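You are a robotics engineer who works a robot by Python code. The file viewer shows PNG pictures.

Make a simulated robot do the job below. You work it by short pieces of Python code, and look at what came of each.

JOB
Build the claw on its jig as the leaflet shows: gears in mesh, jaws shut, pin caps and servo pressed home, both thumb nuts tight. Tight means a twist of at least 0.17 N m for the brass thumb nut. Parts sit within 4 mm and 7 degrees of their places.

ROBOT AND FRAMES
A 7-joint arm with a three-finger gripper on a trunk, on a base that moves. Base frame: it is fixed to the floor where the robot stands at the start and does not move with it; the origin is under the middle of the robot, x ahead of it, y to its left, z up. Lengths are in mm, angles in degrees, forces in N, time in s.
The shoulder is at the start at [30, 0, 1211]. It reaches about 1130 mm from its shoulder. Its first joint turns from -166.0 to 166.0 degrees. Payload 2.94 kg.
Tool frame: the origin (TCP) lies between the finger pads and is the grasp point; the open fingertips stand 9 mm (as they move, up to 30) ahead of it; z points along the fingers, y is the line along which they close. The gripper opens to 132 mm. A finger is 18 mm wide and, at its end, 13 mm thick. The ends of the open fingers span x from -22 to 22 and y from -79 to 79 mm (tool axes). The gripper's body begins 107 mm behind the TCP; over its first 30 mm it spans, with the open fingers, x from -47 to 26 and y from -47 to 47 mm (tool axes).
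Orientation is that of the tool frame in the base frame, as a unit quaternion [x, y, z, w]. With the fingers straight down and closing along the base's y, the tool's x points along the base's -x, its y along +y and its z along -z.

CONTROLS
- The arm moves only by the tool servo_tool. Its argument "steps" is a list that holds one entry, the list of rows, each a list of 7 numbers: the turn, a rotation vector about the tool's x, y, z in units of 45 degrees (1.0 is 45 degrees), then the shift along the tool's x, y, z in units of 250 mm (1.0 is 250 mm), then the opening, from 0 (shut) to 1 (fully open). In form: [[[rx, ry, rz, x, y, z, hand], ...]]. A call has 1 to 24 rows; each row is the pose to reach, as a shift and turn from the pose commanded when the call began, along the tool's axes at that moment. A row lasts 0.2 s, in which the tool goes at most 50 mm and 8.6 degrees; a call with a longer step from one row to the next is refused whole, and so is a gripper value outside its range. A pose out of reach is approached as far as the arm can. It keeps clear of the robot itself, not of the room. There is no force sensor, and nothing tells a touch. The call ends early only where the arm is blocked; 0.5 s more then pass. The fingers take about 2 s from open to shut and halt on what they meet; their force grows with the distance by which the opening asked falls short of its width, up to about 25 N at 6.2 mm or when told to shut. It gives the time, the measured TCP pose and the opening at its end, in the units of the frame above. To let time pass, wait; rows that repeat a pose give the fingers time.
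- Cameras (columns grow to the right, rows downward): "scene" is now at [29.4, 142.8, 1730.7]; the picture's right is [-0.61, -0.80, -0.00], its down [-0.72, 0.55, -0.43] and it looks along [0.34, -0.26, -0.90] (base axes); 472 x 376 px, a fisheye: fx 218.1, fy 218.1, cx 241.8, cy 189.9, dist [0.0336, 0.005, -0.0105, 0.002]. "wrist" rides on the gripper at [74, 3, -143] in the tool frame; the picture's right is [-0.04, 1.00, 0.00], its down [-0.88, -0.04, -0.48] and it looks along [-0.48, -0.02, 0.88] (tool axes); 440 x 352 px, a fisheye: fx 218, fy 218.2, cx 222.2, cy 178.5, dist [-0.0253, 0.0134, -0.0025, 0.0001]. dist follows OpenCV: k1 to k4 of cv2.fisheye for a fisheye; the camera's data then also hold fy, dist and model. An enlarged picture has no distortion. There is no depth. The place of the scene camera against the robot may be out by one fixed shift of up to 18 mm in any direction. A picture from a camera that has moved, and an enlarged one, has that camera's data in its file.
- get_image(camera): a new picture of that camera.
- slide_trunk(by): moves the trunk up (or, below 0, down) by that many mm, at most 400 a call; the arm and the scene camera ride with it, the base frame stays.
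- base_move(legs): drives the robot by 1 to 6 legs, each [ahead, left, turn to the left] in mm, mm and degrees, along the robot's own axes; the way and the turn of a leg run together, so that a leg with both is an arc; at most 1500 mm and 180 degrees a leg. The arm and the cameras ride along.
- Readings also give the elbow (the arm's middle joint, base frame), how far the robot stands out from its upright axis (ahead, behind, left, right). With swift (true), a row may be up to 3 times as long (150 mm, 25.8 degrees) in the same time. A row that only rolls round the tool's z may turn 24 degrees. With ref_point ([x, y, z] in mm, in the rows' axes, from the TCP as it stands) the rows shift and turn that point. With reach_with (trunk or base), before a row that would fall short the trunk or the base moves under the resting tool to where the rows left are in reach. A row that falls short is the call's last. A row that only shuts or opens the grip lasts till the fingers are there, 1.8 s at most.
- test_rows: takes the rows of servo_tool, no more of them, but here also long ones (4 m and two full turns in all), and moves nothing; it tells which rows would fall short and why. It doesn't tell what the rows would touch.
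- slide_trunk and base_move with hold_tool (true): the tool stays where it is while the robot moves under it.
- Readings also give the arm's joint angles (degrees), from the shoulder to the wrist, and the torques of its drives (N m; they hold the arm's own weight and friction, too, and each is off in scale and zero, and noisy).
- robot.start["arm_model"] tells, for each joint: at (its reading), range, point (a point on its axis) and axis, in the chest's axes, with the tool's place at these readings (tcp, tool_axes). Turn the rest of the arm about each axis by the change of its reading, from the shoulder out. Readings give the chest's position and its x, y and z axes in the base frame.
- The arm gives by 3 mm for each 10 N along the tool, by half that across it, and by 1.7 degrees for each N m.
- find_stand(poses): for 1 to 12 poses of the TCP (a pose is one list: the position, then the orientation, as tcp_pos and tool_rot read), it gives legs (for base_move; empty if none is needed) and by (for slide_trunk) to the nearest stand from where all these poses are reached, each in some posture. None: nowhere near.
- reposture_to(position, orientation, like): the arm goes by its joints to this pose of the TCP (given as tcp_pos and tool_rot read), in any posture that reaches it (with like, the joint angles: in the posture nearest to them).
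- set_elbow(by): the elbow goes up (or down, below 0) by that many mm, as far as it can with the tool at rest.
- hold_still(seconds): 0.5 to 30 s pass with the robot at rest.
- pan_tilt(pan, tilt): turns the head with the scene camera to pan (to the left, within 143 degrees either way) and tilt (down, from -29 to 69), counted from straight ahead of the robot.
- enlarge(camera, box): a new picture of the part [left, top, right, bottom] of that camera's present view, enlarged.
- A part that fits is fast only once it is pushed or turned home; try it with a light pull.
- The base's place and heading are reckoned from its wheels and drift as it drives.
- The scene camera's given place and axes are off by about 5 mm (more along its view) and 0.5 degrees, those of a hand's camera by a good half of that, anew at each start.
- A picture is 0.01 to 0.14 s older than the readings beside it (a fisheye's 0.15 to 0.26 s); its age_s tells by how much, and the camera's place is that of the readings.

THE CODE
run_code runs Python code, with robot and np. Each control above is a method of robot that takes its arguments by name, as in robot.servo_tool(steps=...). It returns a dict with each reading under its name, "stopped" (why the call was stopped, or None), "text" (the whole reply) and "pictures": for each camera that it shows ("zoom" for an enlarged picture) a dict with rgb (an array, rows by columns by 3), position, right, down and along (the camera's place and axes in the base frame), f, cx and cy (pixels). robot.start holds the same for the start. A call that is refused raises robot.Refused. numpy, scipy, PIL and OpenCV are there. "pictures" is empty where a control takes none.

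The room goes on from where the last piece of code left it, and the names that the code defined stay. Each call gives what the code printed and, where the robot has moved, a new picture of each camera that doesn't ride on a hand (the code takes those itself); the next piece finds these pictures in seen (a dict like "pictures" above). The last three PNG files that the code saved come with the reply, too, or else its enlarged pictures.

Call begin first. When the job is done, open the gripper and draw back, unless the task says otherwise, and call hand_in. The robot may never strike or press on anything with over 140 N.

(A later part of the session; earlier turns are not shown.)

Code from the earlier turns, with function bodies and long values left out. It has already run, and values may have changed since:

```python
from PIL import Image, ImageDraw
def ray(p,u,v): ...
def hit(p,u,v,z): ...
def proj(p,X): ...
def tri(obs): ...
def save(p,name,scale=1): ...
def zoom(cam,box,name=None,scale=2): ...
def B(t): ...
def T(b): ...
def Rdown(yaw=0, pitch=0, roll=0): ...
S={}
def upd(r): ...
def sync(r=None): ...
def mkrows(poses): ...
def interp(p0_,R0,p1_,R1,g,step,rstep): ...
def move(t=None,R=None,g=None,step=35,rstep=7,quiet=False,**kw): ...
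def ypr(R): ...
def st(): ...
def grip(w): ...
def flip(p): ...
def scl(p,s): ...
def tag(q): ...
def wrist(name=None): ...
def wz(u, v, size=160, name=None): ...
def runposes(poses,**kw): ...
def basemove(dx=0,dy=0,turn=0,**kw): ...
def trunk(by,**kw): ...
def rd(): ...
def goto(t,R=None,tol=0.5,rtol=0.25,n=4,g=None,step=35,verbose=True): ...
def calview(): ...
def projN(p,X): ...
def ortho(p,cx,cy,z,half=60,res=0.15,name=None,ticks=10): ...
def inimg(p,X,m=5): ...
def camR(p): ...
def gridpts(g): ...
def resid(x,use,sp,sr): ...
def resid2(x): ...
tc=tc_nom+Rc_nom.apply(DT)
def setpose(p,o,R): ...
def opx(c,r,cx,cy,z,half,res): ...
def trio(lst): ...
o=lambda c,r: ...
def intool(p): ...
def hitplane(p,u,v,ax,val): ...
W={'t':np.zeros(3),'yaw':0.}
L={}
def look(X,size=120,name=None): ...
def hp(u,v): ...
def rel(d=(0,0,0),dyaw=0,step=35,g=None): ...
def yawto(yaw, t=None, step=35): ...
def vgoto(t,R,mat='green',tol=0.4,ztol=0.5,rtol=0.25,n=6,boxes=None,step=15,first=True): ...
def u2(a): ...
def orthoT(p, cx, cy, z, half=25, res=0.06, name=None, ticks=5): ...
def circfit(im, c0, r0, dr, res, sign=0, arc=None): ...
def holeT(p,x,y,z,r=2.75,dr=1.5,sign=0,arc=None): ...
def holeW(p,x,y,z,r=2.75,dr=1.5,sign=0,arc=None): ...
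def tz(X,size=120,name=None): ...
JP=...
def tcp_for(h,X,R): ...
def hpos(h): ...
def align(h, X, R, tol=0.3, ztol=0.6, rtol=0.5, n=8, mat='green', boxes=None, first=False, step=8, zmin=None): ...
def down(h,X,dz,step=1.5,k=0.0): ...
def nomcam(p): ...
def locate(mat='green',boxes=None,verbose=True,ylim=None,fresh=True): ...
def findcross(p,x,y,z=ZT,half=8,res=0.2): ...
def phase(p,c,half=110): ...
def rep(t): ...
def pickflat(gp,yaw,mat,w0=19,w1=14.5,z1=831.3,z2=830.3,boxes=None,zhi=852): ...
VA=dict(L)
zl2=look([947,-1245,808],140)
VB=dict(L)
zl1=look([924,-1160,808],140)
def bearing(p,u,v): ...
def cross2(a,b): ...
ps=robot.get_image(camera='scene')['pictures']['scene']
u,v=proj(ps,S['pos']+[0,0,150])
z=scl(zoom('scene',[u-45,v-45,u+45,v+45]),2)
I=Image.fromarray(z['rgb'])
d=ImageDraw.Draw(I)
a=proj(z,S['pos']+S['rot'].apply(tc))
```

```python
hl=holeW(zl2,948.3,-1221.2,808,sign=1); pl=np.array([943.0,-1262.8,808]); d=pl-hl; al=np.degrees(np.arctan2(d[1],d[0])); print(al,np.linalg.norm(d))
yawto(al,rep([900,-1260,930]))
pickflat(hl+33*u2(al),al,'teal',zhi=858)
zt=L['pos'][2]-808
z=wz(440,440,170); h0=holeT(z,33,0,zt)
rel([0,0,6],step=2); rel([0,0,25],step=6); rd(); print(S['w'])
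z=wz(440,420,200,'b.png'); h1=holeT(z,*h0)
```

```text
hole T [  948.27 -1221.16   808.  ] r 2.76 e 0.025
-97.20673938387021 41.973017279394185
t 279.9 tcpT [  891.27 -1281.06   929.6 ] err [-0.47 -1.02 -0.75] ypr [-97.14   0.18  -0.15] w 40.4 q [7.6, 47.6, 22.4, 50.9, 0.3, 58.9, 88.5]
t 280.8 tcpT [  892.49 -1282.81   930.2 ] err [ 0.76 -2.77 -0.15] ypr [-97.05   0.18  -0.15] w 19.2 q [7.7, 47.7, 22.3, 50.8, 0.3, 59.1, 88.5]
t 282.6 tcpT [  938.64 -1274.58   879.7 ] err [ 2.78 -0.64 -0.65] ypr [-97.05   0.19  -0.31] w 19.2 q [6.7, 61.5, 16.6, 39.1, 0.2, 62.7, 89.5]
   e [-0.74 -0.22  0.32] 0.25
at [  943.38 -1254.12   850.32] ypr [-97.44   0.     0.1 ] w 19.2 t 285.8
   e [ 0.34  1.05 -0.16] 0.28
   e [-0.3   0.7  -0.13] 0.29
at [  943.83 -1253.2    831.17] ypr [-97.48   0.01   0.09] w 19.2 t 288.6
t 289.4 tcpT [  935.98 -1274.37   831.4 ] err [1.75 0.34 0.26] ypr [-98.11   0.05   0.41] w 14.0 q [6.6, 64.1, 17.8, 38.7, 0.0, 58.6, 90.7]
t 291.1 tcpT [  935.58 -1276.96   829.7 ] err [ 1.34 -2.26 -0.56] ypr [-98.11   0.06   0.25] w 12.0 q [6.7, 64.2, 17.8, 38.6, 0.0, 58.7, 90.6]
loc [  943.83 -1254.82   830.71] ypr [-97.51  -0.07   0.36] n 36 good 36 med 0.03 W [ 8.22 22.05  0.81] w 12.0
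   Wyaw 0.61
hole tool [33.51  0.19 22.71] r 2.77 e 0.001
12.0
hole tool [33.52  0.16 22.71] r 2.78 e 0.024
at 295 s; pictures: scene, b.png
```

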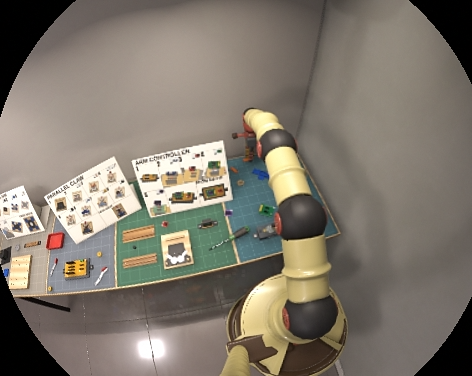

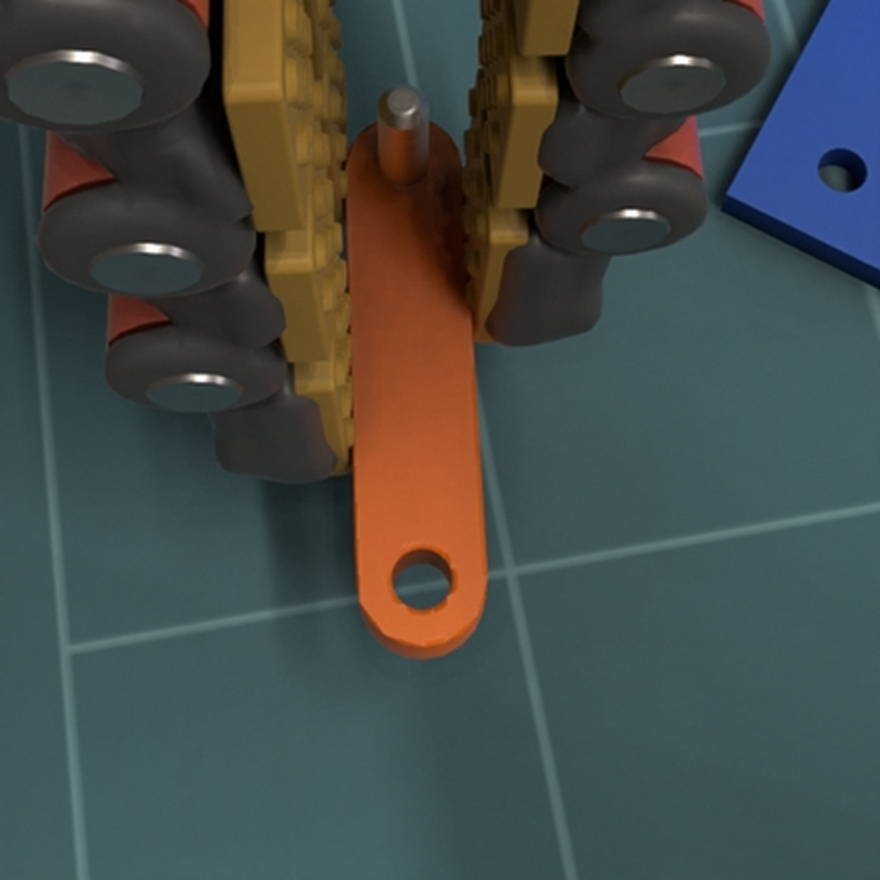

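```python
move(rep([900,-1280,940]),step=20)
move(rep([640,-1250,950]),step=30)
Rg=Rdown(-33); tgt=tcp_for(h1,[*JP['LR'],870],Rg)
yawto(-33,rep(tgt+[0,0,30]),step=30)
move(rep(tgt),step=15); locate(); locate()
z=look([520,-805,826],240); ortho(z,520,-805,827.8,60,0.13,'a.png'); h2=holeT(z,*h1)
align(h1,[*JP['LR'],846],Rg,tol=1,ztol=1.5,n=3,step=10)
align(h1,[*JP['LR'],837.8],Rg,rtol=0.6)
z=tz(h1,150,'b.png')
```

```text
t 296.4 tcpT [  890.78 -1303.77   938.1 ] err [-1.   -1.72 -1.09] ypr [-98.11   0.05   0.41] w 12.0 q [9.2, 47.4, 21.7, 51.0, 0.1, 59.1, 88.1]
t 298.8 tcpT [  634.68 -1272.37   949.1 ] err [ 2.91 -0.32 -0.09] ypr [-98.11  -0.01   0.16] w 12.0 q [10.7, 8.7, 40.5, 94.3, 0.0, 35.9, 86.6]
t 302.5 tcpT [ 537.97 -849.01  923.5 ] err [0.82 0.88 1.6 ] ypr [-33.     0.05   0.34] w 12.0 q [-38.8, 11.6, 41.2, 93.1, 0.1, 33.5, 71.0]
t 303.8 tcpT [ 539.96 -849.01  892.  ] err [2.81 0.88 0.1 ] ypr [-33.    -0.07   0.36] w 12.0 q [-38.7, 14.4, 42.5, 91.9, 0.1, 30.6, 71.0]
loc [ 543.62 -833.48  893.19] ypr [-32.52  -0.09   0.3 ] n 27 good 27 med 0.07 W [ 3.66 15.53  1.09] w 12.0
   Wyaw 0.53
loc [ 543.63 -833.43  893.17] ypr [-32.52  -0.09   0.3 ] n 26 good 26 med 0.08 W [ 3.67 15.58  1.07] w 12.0
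   Wyaw 0.50
hole tool [33.58  0.11 22.71] r 2.75 e 0.024
   e [-0.62 -1.63  0.17] 0.08
   e [-0.27 -0.09  0.48] 0.07
point at [ 517.08 -809.54  846.48] tcp [ 545.11 -827.91  869.2 ] ypr [-33.02  -0.02  -0.07] w 12.0 t 307.5
   e [ 0.28  0.72 -0.69] 0.06
   e [ 0.26  0.77 -0.7 ] 0.08
   e [-0.25  0.04  0.42] 0.09
point at [ 517.1  -809.41  838.22] tcp [ 545.13 -827.79  860.94] ypr [-33.03  -0.02  -0.08] w 12.0 t 310.6
at 311 s; pictures: scene, a.png, b.png
```

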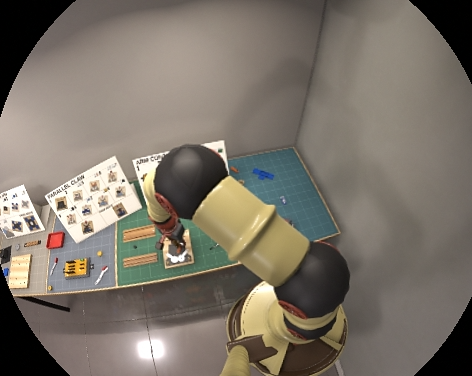

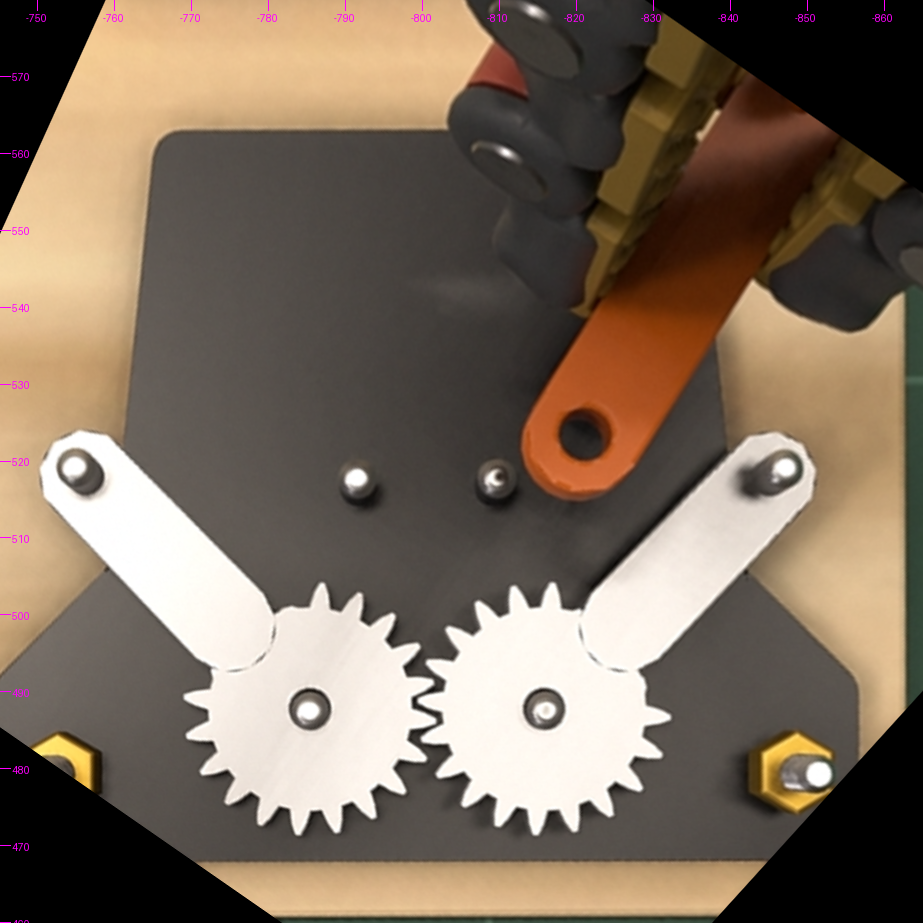

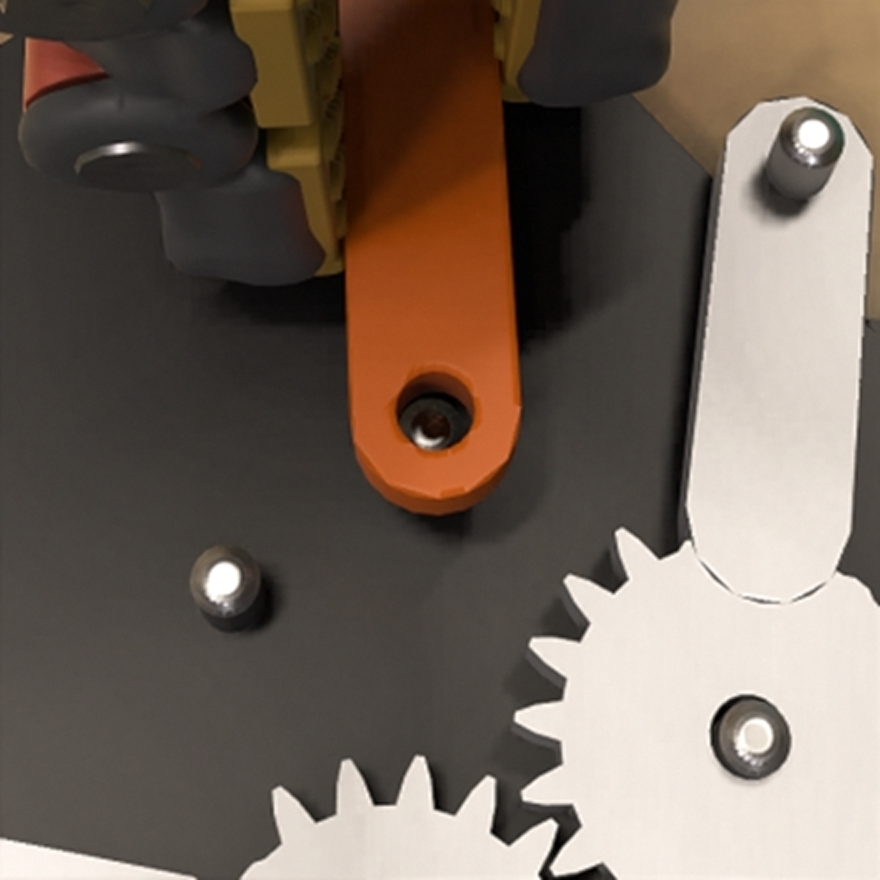

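```python
def insert(h,X,ztop,steps=(4,3),r=2.75,tol=0.35):
    for dz in steps:
        down(h,X,dz,k=0.5); hh=holeT(tz(h,110),*h,r=r)
        if np.linalg.norm(hh-h)>tol: print('SHIFTED'); return False
    down(h,X,max(0.5,hpos(h)[2]-ztop),k=0.5); hh=holeT(tz(h,110),*h,r=r)
    return np.linalg.norm(hh-h)<tol and hpos(h)[2]<ztop+1.2
ok=insert(h1,JP['LR'],828.5); print(ok)
z=tz(h1,150,'a.png')
if ok:
    grip(15.5); rel([0,0,16],step=4); rel([0,0,30],step=15,g=40/132); locate()
    z=look([525,-810,826],240); ortho(z,525,-805,827.8,60,0.13,'b.png')
```

```text
down: hole [ 517.29 -809.54  834.46] off [-0.06 -0.09] lag 0.50 ypr [-33.06  -0.03  -0.04] tq [-33.64, -17.8, -7.84] w 12.0
hole tool [33.53  0.15 22.71] r 2.74 e 0.018
down: hole [ 517.44 -809.8   831.17] off [ 0.09 -0.35] lag 0.10 ypr [-33.09  -0.02  -0.04] tq [-32.74, -17.46, -8.54] w 12.0
hole tool [33.54  0.17 22.71] r 2.75 e 0.014
down: hole [ 517.3  -809.57  828.87] off [-0.05 -0.12] lag 0.77 ypr [-33.05  -0.03  -0.06] tq [-33.63, -17.98, -8.54] w 12.0
hole tool [33.47  0.17 22.71] r 2.79 e 0.023
True
t 315.9 tcpT [ 542.17 -844.04  850.5 ] err [ 2.84 -0.14  0.37] ypr [-33.58  -0.02  -0.11] w 15.2 q [-39.1, 19.2, 43.8, 89.0, -0.1, 27.8, 72.0]
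loc [ 545.27 -829.27  897.75] ypr [-33.05   0.01  -0.21] n 26 good 26 med 0.07 W [ 4.16 15.8   0.45] w 40.3
   Wyaw 0.54
at 319 s; pictures: scene, a.png, b.png
```

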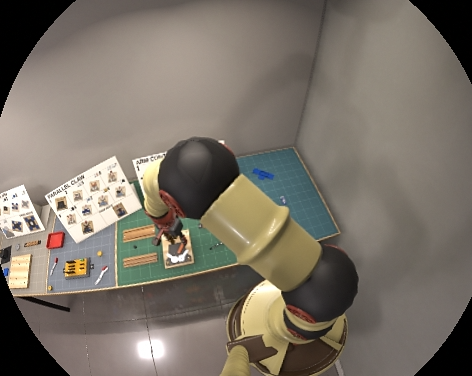

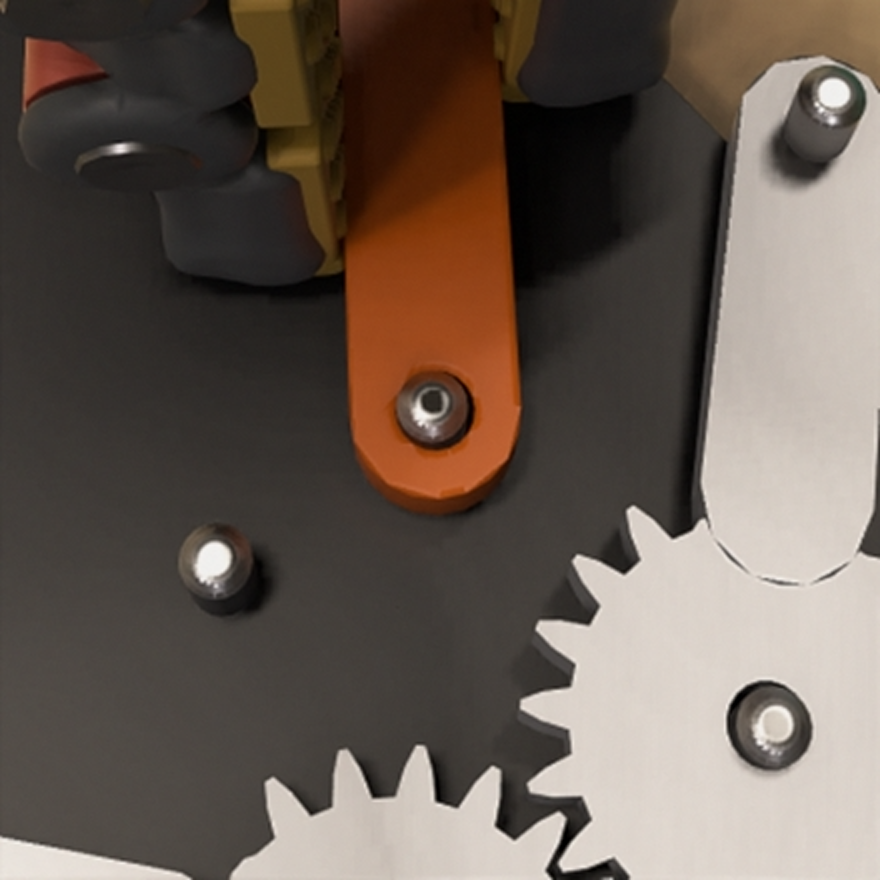

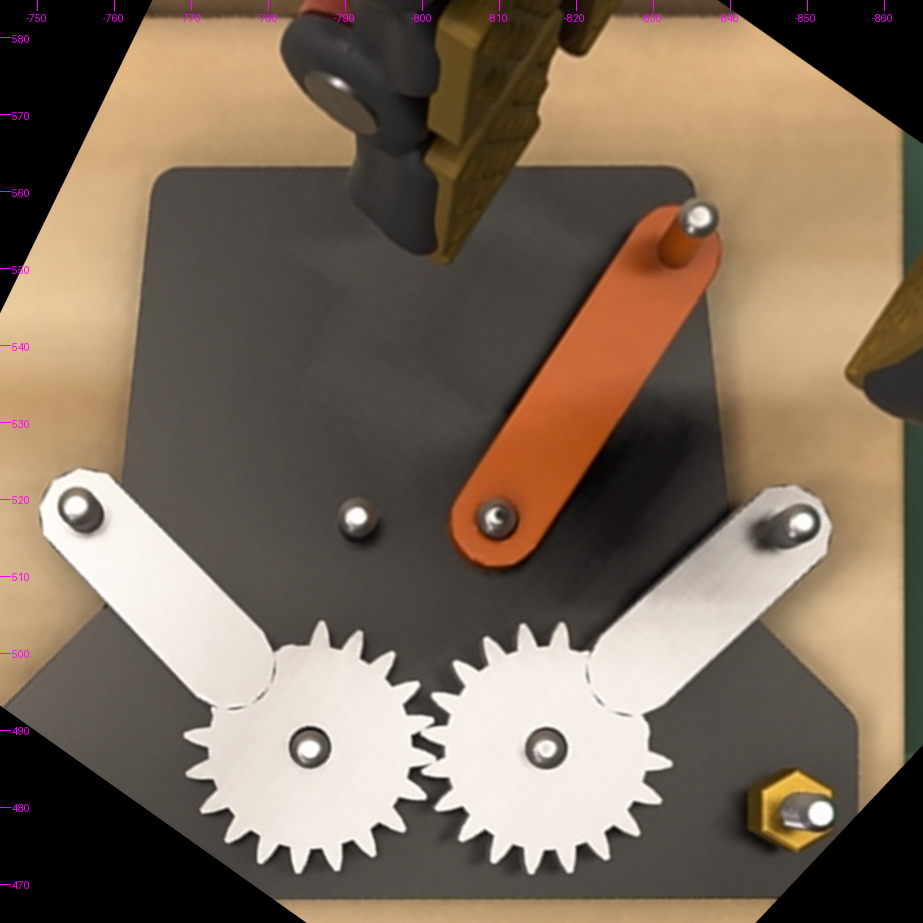

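```python
hl=holeW(zl1,937.2,-1145.5,808,sign=1); pl=np.array([902.6,-1169.2,808]); d=hl-pl; al=np.degrees(np.arctan2(d[1],d[0])); print(al,np.linalg.norm(d))
gp=hl-33*u2(al)
move(rep([560,-900,960]))
yawto(al,rep([640,-1240,960]))
grip(19)
W['t']=np.array([8.2,21,0.4])
move(rep([890,-1230,900]),step=30)
locate('teal')
move(rep([gp[0]-3,gp[1]-25,865]),step=15); locate('teal'); save(L['full'],'a.png')
ps=robot.get_image(camera='scene')['pictures']['scene']
u,v=proj(ps,S['pos']+[0,0,130]); z=zoom('scene',[u-40,v-40,u+40,v+40],'b.png')
```

```text
hole T [  937.2  -1145.46   808.  ] r 2.77 e 0.027
34.450572287451266 41.96211566589996
t 319.8 tcpT [ 558.56 -916.7   961.7 ] err [ 2.72 -0.9   2.15] ypr [-33.58   0.13   0.1 ] w 40.3 q [-31.3, 6.3, 39.9, 97.2, 0.2, 36.5, 64.0]
t 322.8 tcpT [  639.67 -1256.64   958.7 ] err [ 3.83 -0.84 -0.85] ypr [34.61 -0.2   0.16] w 40.3 q [9.0, 9.0, 39.0, 94.5, 0.5, 37.2, -44.7]
t 323.8 tcpT [  639.57 -1256.29   958.7 ] err [ 3.73 -0.49 -0.85] ypr [34.61 -0.15  0.31] w 19.3 q [8.9, 9.1, 39.0, 94.5, 0.5, 37.2, -44.6]
t 326.6 tcpT [  884.86 -1251.64   899.2 ] err [ 3.06 -0.64 -0.4 ] ypr [34.61  0.    0.26] w 19.3 q [5.5, 47.6, 23.6, 53.9, 0.3, 54.6, -41.0]
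loc [  891.53 -1231.02   899.84] ypr [35.08 -0.22  0.17] n 44 good 44 med 0.07 W [ 6.99 20.63  0.24] w 19.3
   Wyaw 0.50
t 328.8 tcpT [  901.8  -1209.49   864.5 ] err [ 1.8   0.27 -0.26] ypr [34.61 -0.1   0.21] w 19.3 q [2.2, 53.1, 22.4, 49.8, 0.3, 54.4, -37.7]
loc [  909.4  -1188.82   864.74] ypr [35.08 -0.21  0.17] n 33 good 33 med 0.08 W [ 7.79 20.93 -0.16] w 19.3
   Wyaw 0.48
at 329 s; pictures: scene, a.png, b.png
```

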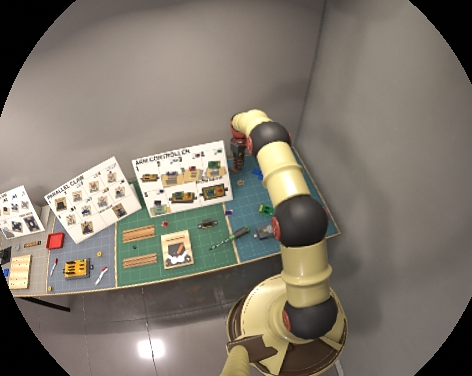

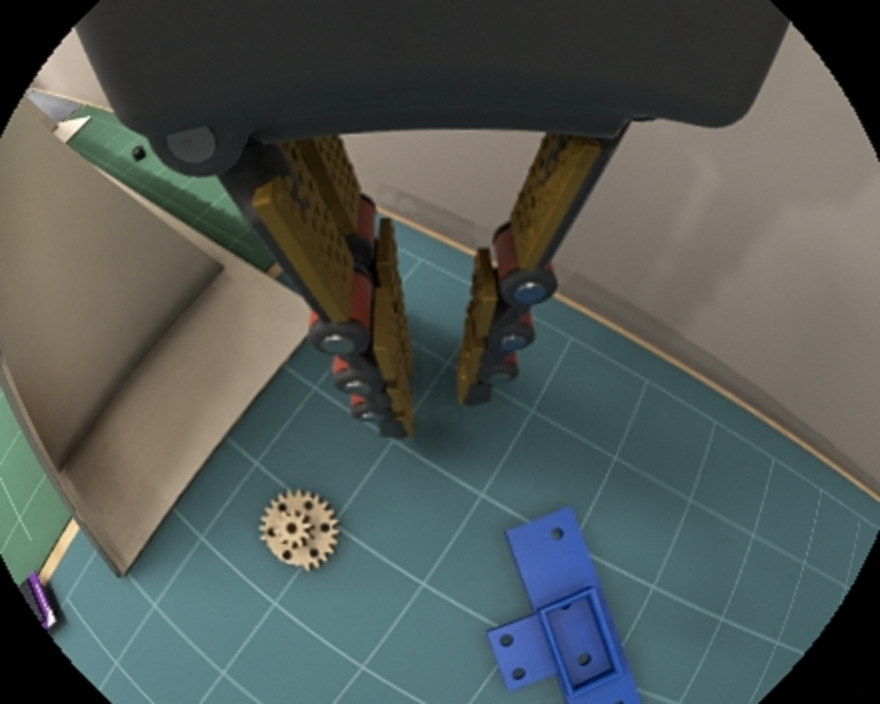

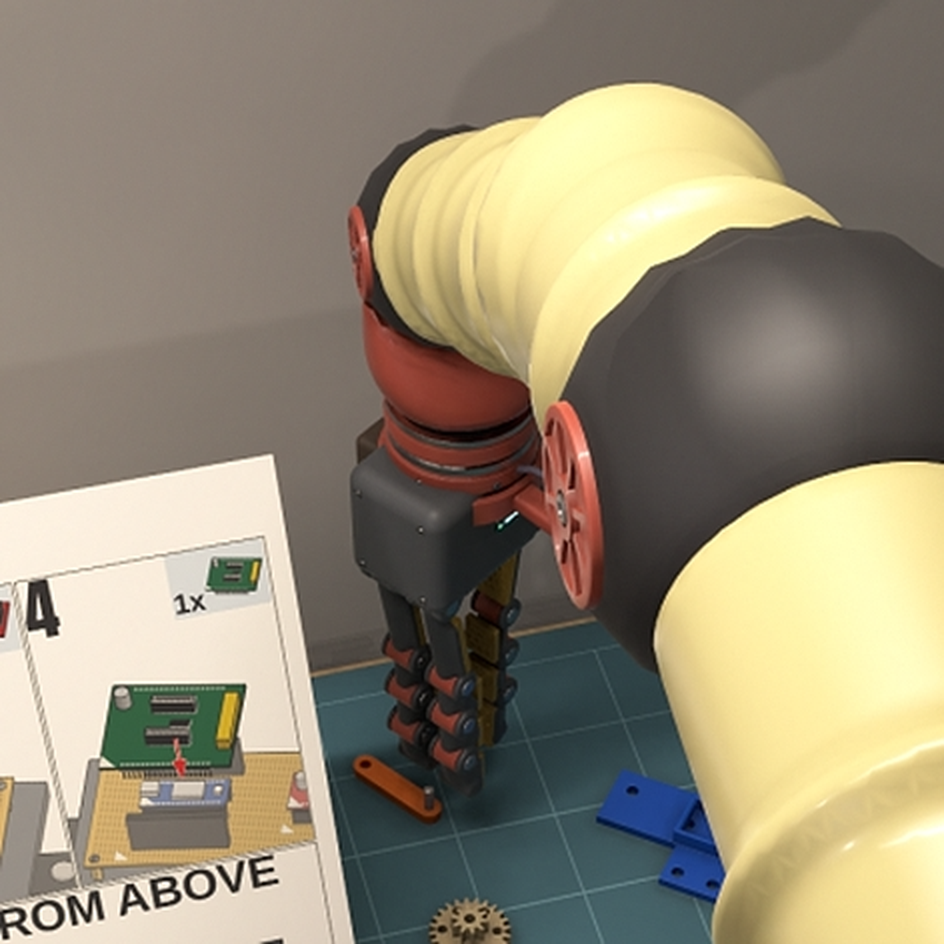

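```python
def pickflat(gp,yaw,mat,w0=19,w1=14.5,z1=831.3,z2=830.3,boxes=None,zhi=852,direct=False):
    R=Rdown(yaw); grip(w0) if abs(S['w']-w0)>1.5 else None
    if not direct: yawto(yaw,rep([gp[0],gp[1],max(880,zhi+20)]),step=25)
    move(rep([gp[0],gp[1],zhi]),step=12,quiet=True)
    vgoto([gp[0],gp[1],zhi-6],R,mat,tol=0.8,ztol=1.5,rtol=0.4,n=4,boxes=boxes)
    vgoto([gp[0],gp[1],z1],R,mat,tol=0.9,ztol=0.6,rtol=0.6,first=False,n=3,step=4,boxes=boxes)
    if w1: grip(w1)
    rel([0,0,z2-L['pos'][2]]); locate(mat,boxes,verbose=False)
    if L['pos'][2]>z2+0.5: rel([0,0,z2-L['pos'][2]-0.2])
    grip(0); rd(); locate(mat,boxes)
    S['pick']=(L['pos'].copy(),L['rot'])
pickflat(gp,al,'teal',zhi=860,direct=True)
zt=L['pos'][2]-808
z=tz([-33,0,zt],110,'a.png'); h0=holeT(z,-33,0,zt)
rel([0,0,6],step=2); rel([0,-15,15],step=6); rd(); print(S['w'])
z=tz([-20,0,zt],160,'b.png'); h1=holeT(z,*h0)
```

```text
e [ 1.03  0.53 -0.01] 0.24
   e [ 0.04 -0.03  0.02] 0.55
   e [ 0.05 -0.13 -0.85] 0.18
at [  910.04 -1164.26   853.15] ypr [34.58  0.05  0.12] w 19.3 t 334.2
   e [ 0.47  0.18 -0.09] 0.21
at [  910.46 -1163.95   831.21] ypr [34.58  0.09  0.14] w 19.3 t 336.3
t 337.1 tcpT [  903.36 -1184.39   831.1 ] err [ 2.48  0.15 -0.22] ypr [33.94 -0.11 -0.31] w 14.3 q [0.3, 55.8, 22.7, 48.6, -0.2, 52.3, -34.9]
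t 339.1 tcpT [  902.64 -1184.69   830.8 ] err [ 1.75 -0.14  0.39] ypr [33.94  0.    0.  ] w 11.9 q [0.3, 56.0, 22.6, 48.5, 0.0, 52.4, -35.1]
loc [  910.8  -1163.73   830.74] ypr [34.59 -0.1  -0.06] n 24 good 24 med 0.09 W [ 8.16 20.96 -0.06] w 11.9
   Wyaw 0.64
hole tool [-32.2    0.32  22.74] r 2.76 e 0.024
11.9
hole tool [-32.13   0.24  22.74] r 2.76 e 0.000
at 343 s; pictures: scene, a.png, b.png
```

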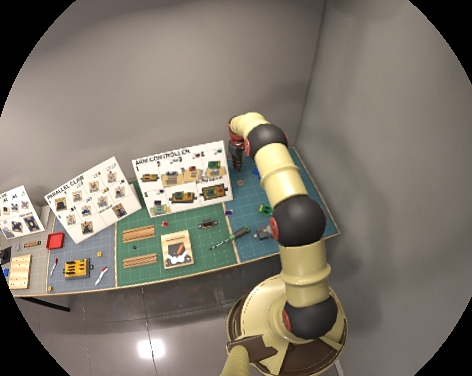

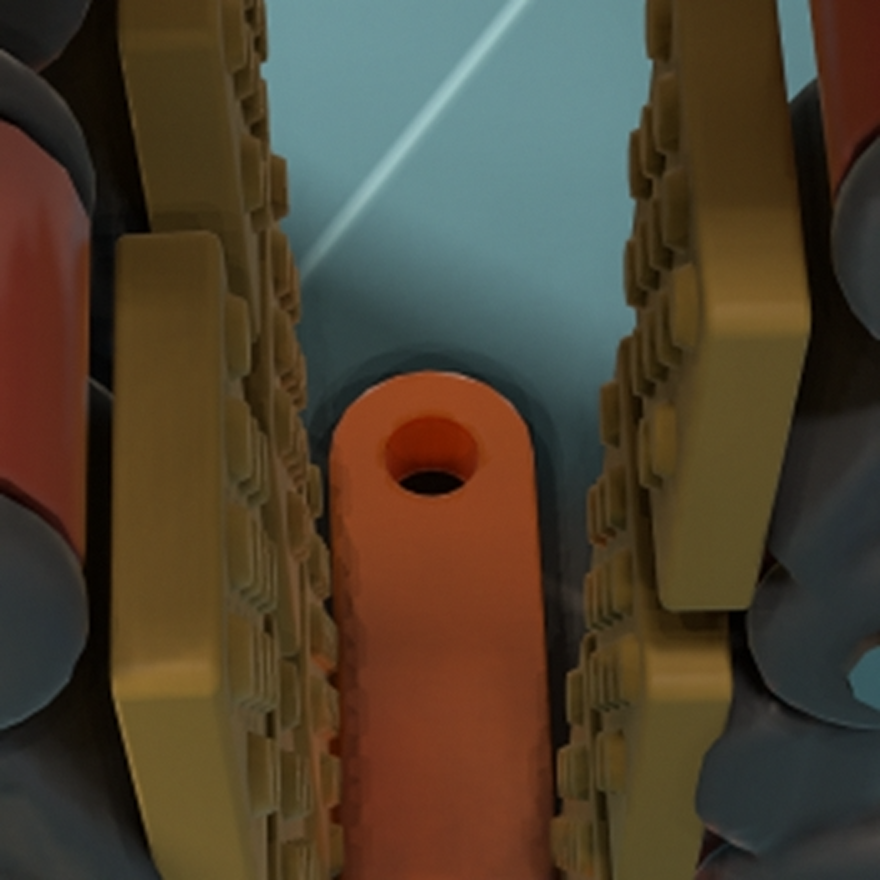

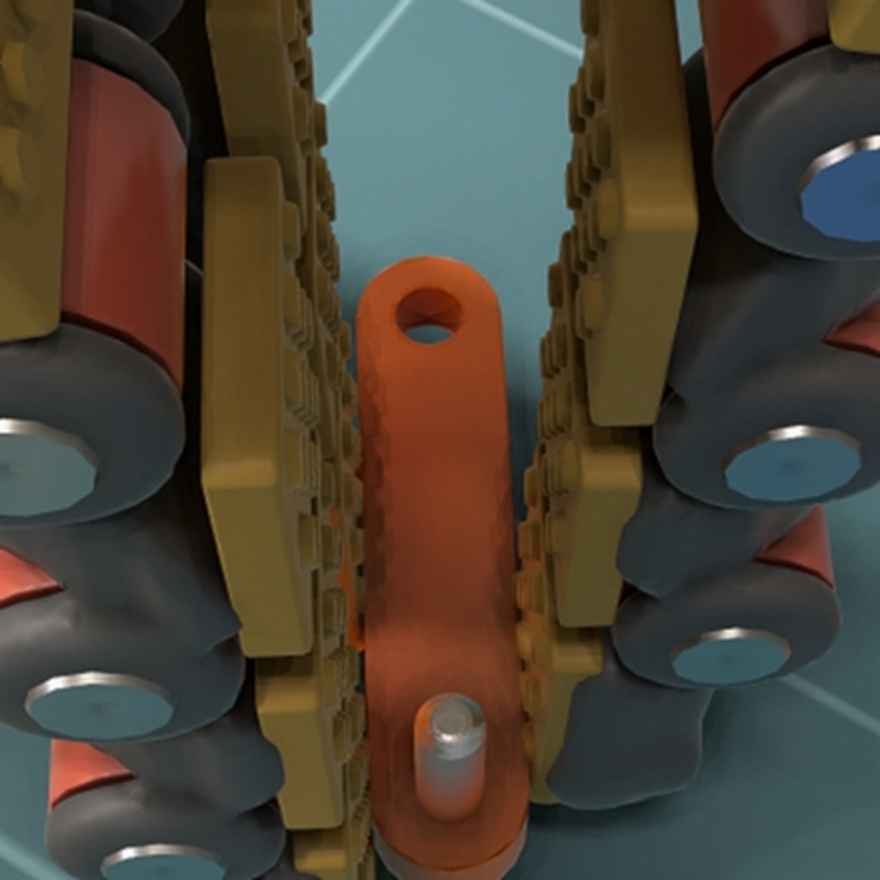

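```python
move(rep([890,-1250,900]),step=20)
move(rep([640,-1230,960]),step=30)
basemove(-95,320)
yawto(-147,rep([545,-790,930]),step=30)
Rg=Rdown(-147); tgt=tcp_for(h1,[*JP['LL'],870],Rg)
W['t']=np.array([3,12,0.])
move(rep(tgt),step=15); locate(); locate()
z=look([520,-800,826],240); ortho(z,520,-805,827.8,60,0.13,'a.png'); h2=holeT(tz(h1,110),*h1)
```

```text
t 345.2 tcpT [  883.32 -1272.03   898.4 ] err [ 1.49 -1.08 -1.66] ypr [33.94  0.    0.  ] w 11.9 q [7.0, 47.8, 23.3, 53.9, 0.1, 54.5, -41.8]
t 347.5 tcpT [  631.93 -1252.61   958.3 ] err [ 0.09 -1.65 -1.76] ypr [33.94  0.1   0.05] w 11.9 q [8.6, 7.9, 38.9, 96.0, 0.1, 36.8, -43.5]
base T [   1.91 -851.85    0.  ] 16.4 None
t 350.3 tcpT [ 538.47 -933.41  962.4 ] err [0. 0. 0.] ypr [33.94  0.    0.  ] w 11.9 q [8.6, 7.8, 39.0, 96.2, 0.1, 36.7, -43.5]
t 355.7 tcpT [ 537.1  -811.07  929.4 ] err [ 0.26 -0.11 -0.66] ypr [-147.19    0.46    0.09] w 11.9 q [-5.4, 9.6, 40.6, 96.8, 0.1, 32.4, 151.7]
t 357.0 tcpT [ 542.19 -787.4   891.4 ] err [ 1.08 -1.65 -1.34] ypr [-147.03    0.1     0.05] w 11.9 q [-8.1, 13.7, 42.1, 94.5, 0.2, 29.3, 154.1]
loc [ 543.53 -771.42  891.58] ypr [-146.46    0.12    0.02] n 33 good 32 med 0.15 W [ 1.4  16.17  0.08] w 11.9
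   Wyaw 0.60
loc [ 543.7  -771.36  891.54] ypr [-146.45    0.11    0.03] n 33 good 32 med 0.15 W [ 1.69 16.3  -0.06] w 11.9
   Wyaw 0.59
hole tool [-32.15   0.27  22.74] r 2.75 e 0.001
at 358 s; pictures: scene, a.png
```

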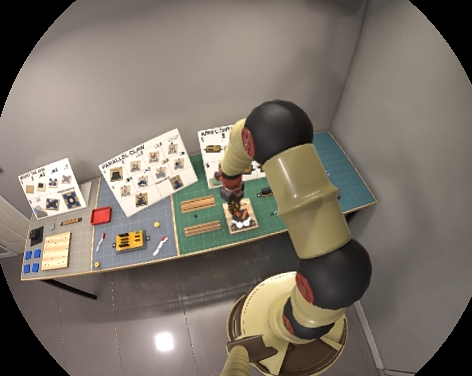

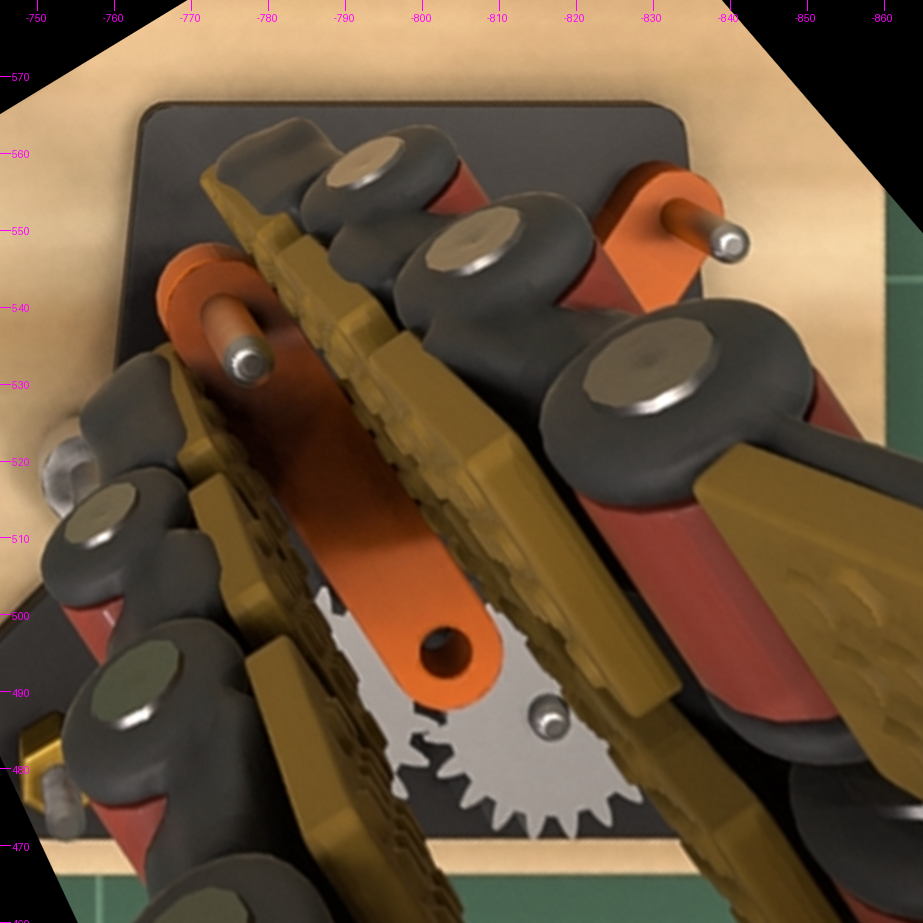

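```python
align(h1,[*JP['LL'],846],Rg,tol=1,ztol=1.5,n=3,step=10)
align(h1,[*JP['LL'],837.8],Rg,rtol=0.6)
z=tz(h1,110,'a.png')
ok=insert(h1,JP['LL'],828.5); print(ok)
z=tz(h1,110,'b.png')
if ok:
    grip(15.5); rel([0,0,20],step=4); rel([0,0,30],step=15); grip(60); yawto(0,rep([530,-800,900])); locate()
    z=look([525,-800,826],240); ortho(z,520,-800,827.8,60,0.13,'c.png')
```

```text
e [ 1.66 -0.06  0.24] 0.08
   e [-0.06  0.62 -0.09] 0.07
point at [ 517.24 -790.83  845.91] tcp [ 544.06 -773.1   868.63] ypr [-146.95   -0.04   -0.01] w 11.9 t 360.5
   e [ 0.09 -0.32  0.68] 0.05
   e [0.83 0.72 0.26] 0.07
   e [-0.37 -0.31  0.07] 0.06
   e [-0.36 -0.28  0.04] 0.07
   e [0.65 0.64 0.36] 0.08
   e [ 0.02 -0.28 -0.3 ] 0.07
point at [ 517.32 -791.73  837.5 ] tcp [ 544.14 -774.    860.22] ypr [-146.96   -0.05   -0.02] w 11.9 t 366.8
down: hole [ 517.02 -791.34  833.85] off [-0.28  0.11] lag -0.52 ypr [-146.91   -0.05    0.01] tq [-33.16, -17.98, -9.43] w 11.9
hole tool [-32.14   0.27  22.74] r 2.75 e 0.023
down: hole [ 517.28 -791.49  830.46] off [-0.02 -0.04] lag -1.32 ypr [-146.95   -0.1    -0.03] tq [-32.91, -17.23, -6.84] w 11.9
hole tool [-32.14   0.26  22.74] r 2.75 e 0.022
down: hole [ 517.19 -792.04  828.34] off [-0.11 -0.59] lag -1.35 ypr [-147.03   -0.02   -0.07] tq [-33.52, -18.67, -8.6] w 11.9
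hole tool [-32.28   0.11  22.74] r 2.92 e 0.055
True
t 371.7 tcpT [ 541.51 -788.55  851.5 ] err [ 1.67  0.39 -0.85] ypr [-147.65    0.      0.  ] w 15.1 q [-7.8, 17.7, 43.8, 92.5, 0.3, 25.8, 154.3]
t 375.3 tcpT [ 540.03 -788.92  902.  ] err [ 0.19  0.02 -0.35] ypr [-147.55   -0.21   -0.1 ] w 60.3 q [-7.9, 13.0, 41.4, 94.9, -0.1, 30.8, 154.7]
t 379.8 tcpT [ 528.94 -813.62  897.9 ] err [ 1.18  0.65 -2.03] ypr [ 0.35  0.04 -0.23] w 60.3 q [-5.2, 11.8, 41.9, 97.0, -0.3, 29.0, 4.4]
loc [ 532.92 -799.56  898.87] ypr [ 0.74  0.04 -0.18] n 30 good 30 med 0.06 W [ 4.07 14.03  1.07] w 60.3
   Wyaw 0.62
at 380 s; pictures: scene, a.png, b.png, c.png
```

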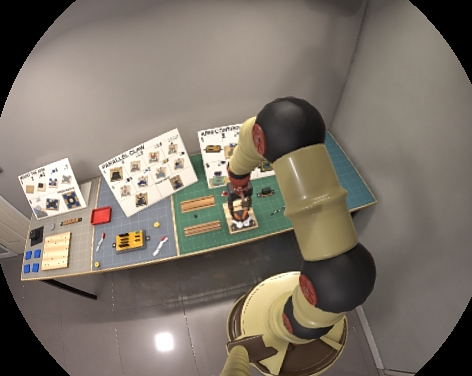

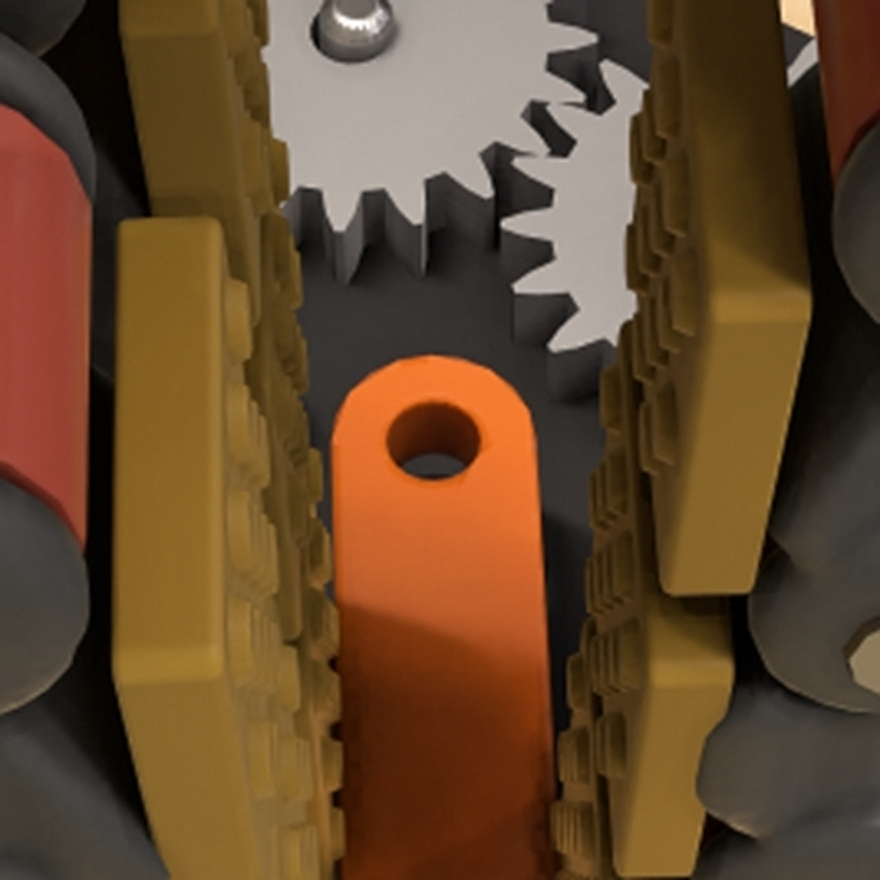

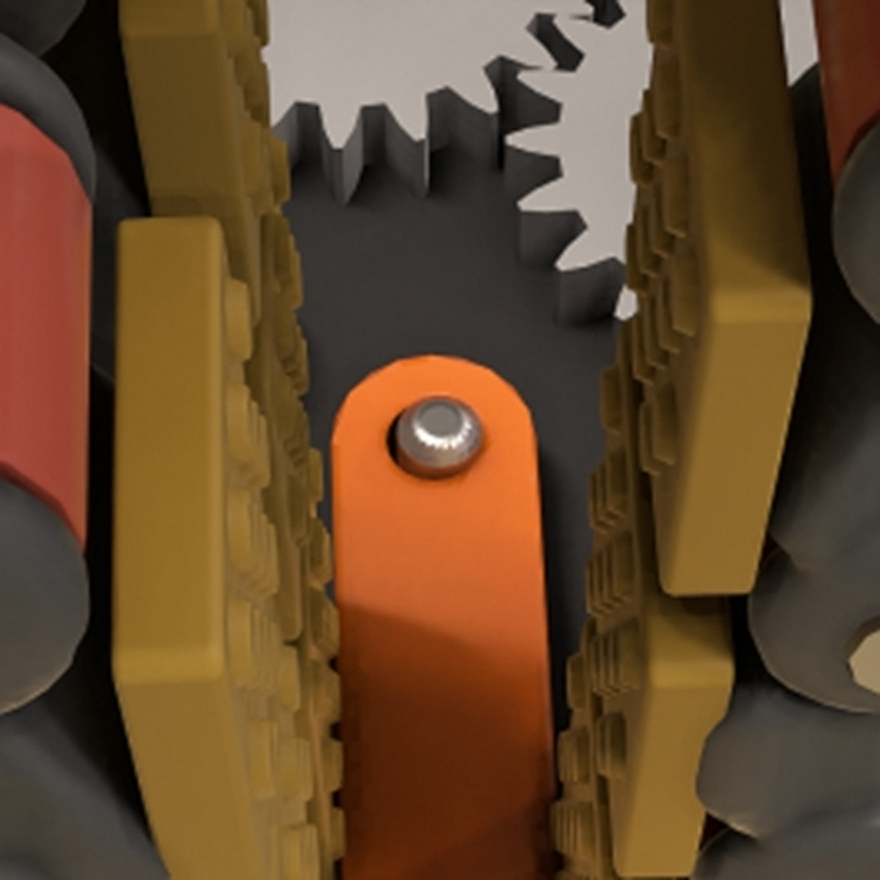

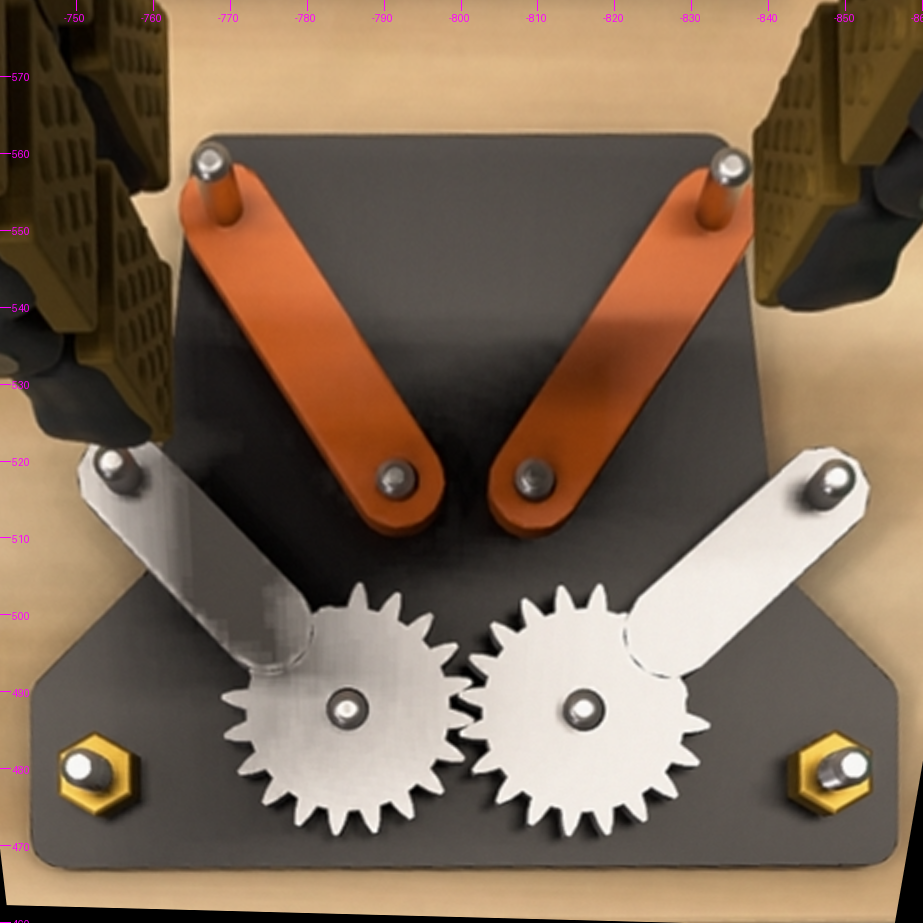

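```python
grip(116); locate()
z=wz(250,400,140,'a.png'); z2=wz(620,360,140,'b.png')
```

```text
t 381.7 tcpT [ 529.04 -813.34  897.8 ] err [ 1.27  0.94 -2.13] ypr [0.12 0.11 0.02] w 115.7 q [-5.1, 11.9, 41.9, 97.0, 0.1, 29.1, 4.1]
loc [ 533.02 -799.31  898.94] ypr [0.66 0.07 0.05] n 28 good 28 med 0.07 W [ 3.98 14.03  1.04] w 115.7
   Wyaw 0.57
at 382 s; pictures: scene, a.png, b.png
```

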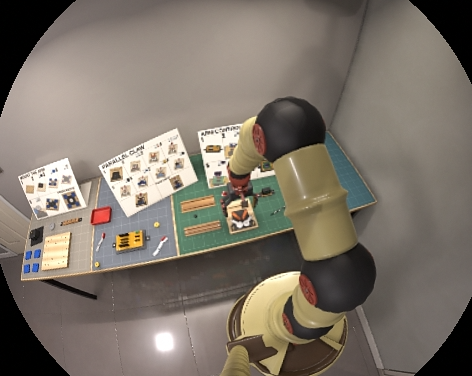

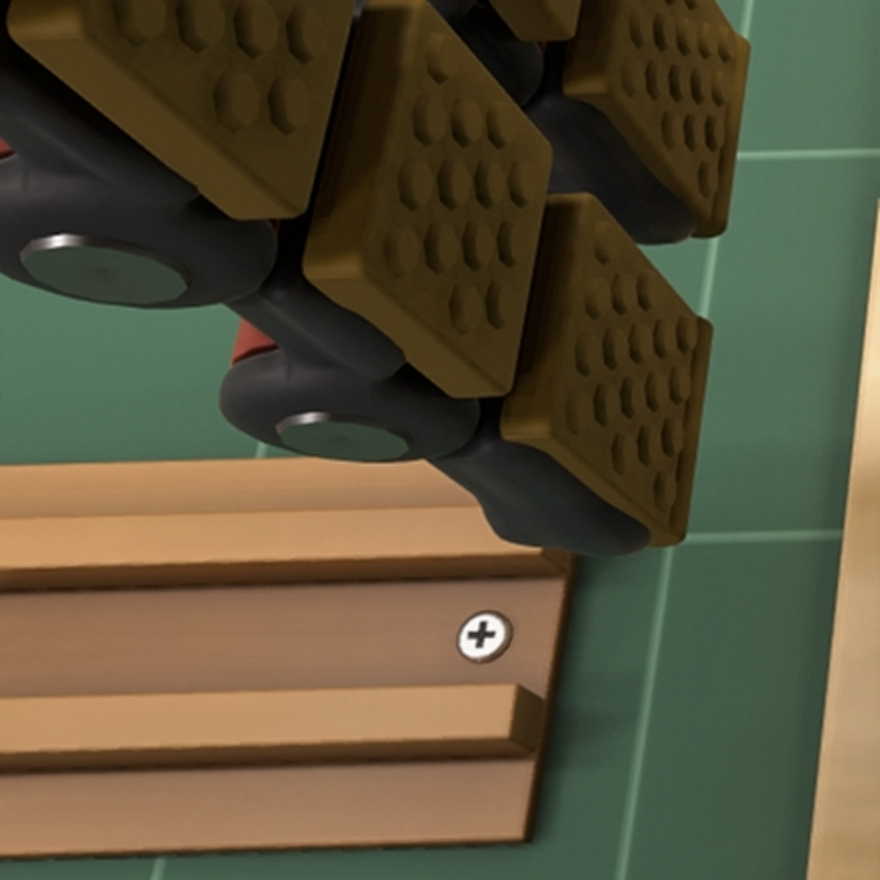

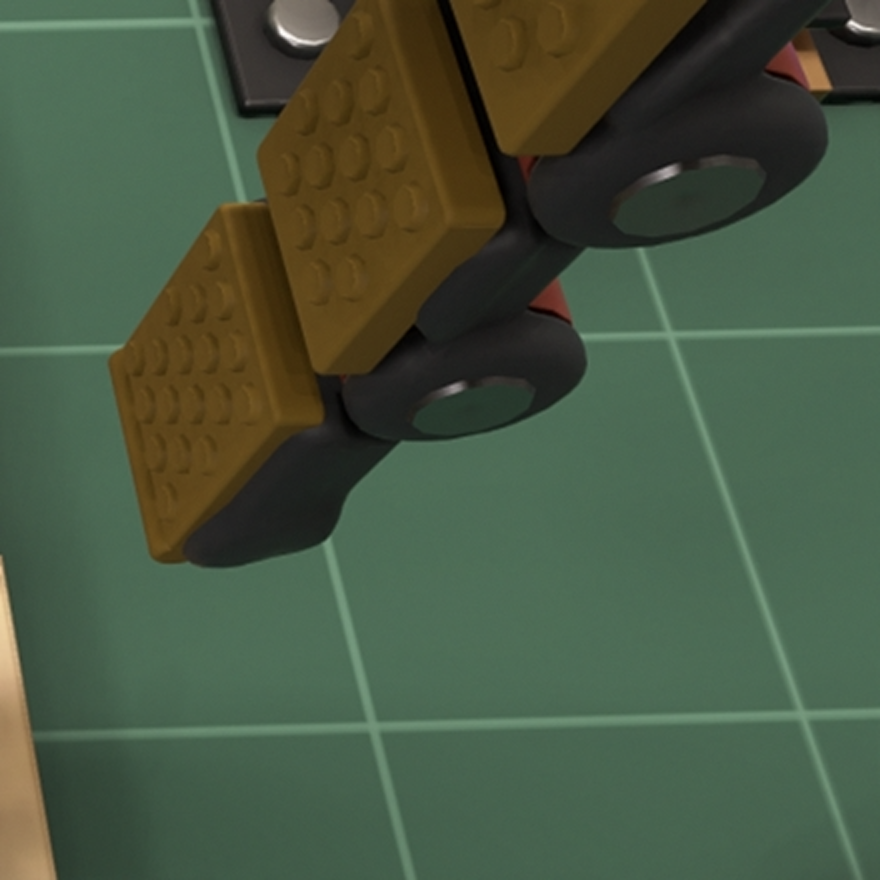

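```python
a=hitplane(intool(z),686,544,1,57.85); b=hitplane(intool(z2),152,559,1,-57.85); print(a,b, hitplane(intool(z),686,544,0,22),hitplane(intool(z2),152,559,0,9),hitplane(intool(z),712,318,1,57.85),hitplane(intool(z2),108,358,1,-57.85))
def ext(w): return 30-58.7+np.sqrt(58.7**2-(w/2-21)**2)
print(ext(115.7))
```

```text
[22.64 57.85 14.07] [  8.92 -57.85  15.13] [22.   58.57 16.11] [  9.   -57.77  14.94] [ 4.57 57.85 13.16] [ -8.97 -57.85  15.19]
16.99209450222216
at 382 s; pictures: none, as the robot has not moved
```

```python
R0=Rdown(0)
vgoto([514.5,-801,862],R0,tol=1,ztol=2,rtol=0.4,first=False,n=2)
vgoto([514.5,-801,839.7],R0,tol=1,ztol=0.6,rtol=0.5,first=False,n=3,step=6)
def endy(a): return 15.1+42*np.sin(np.radians(a))+6
yr=-800.5-endy(33.7)+57.85; print(yr)
rel([0,yr-1.0-L['pos'][1],0],step=2); locate()
z=look([520,-800,826],260); ortho(z,520,-800,827.8,60,0.13,'a.png');
```

```text
e [-1.18 -0.25  0.24] 0.18
   e [-0.19 -0.42 -0.35] 0.18
at [ 514.31 -801.42  861.65] ypr [ 0.16  0.07 -0.01] w 115.7 t 384.6
   e [ 0.33 -0.27 -0.02] 0.18
at [ 514.83 -801.27  839.68] ypr [ 0.16  0.08 -0.02] w 115.7 t 386.3
-787.0534659528159
loc [ 515.01 -788.47  840.83] ypr [ 0.17  0.09 -0.03] n 21 good 21 med 0.06 W [ 3.42 14.72 -1.07] w 115.7
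   Wyaw 0.63
at 389 s; pictures: scene, a.png
```

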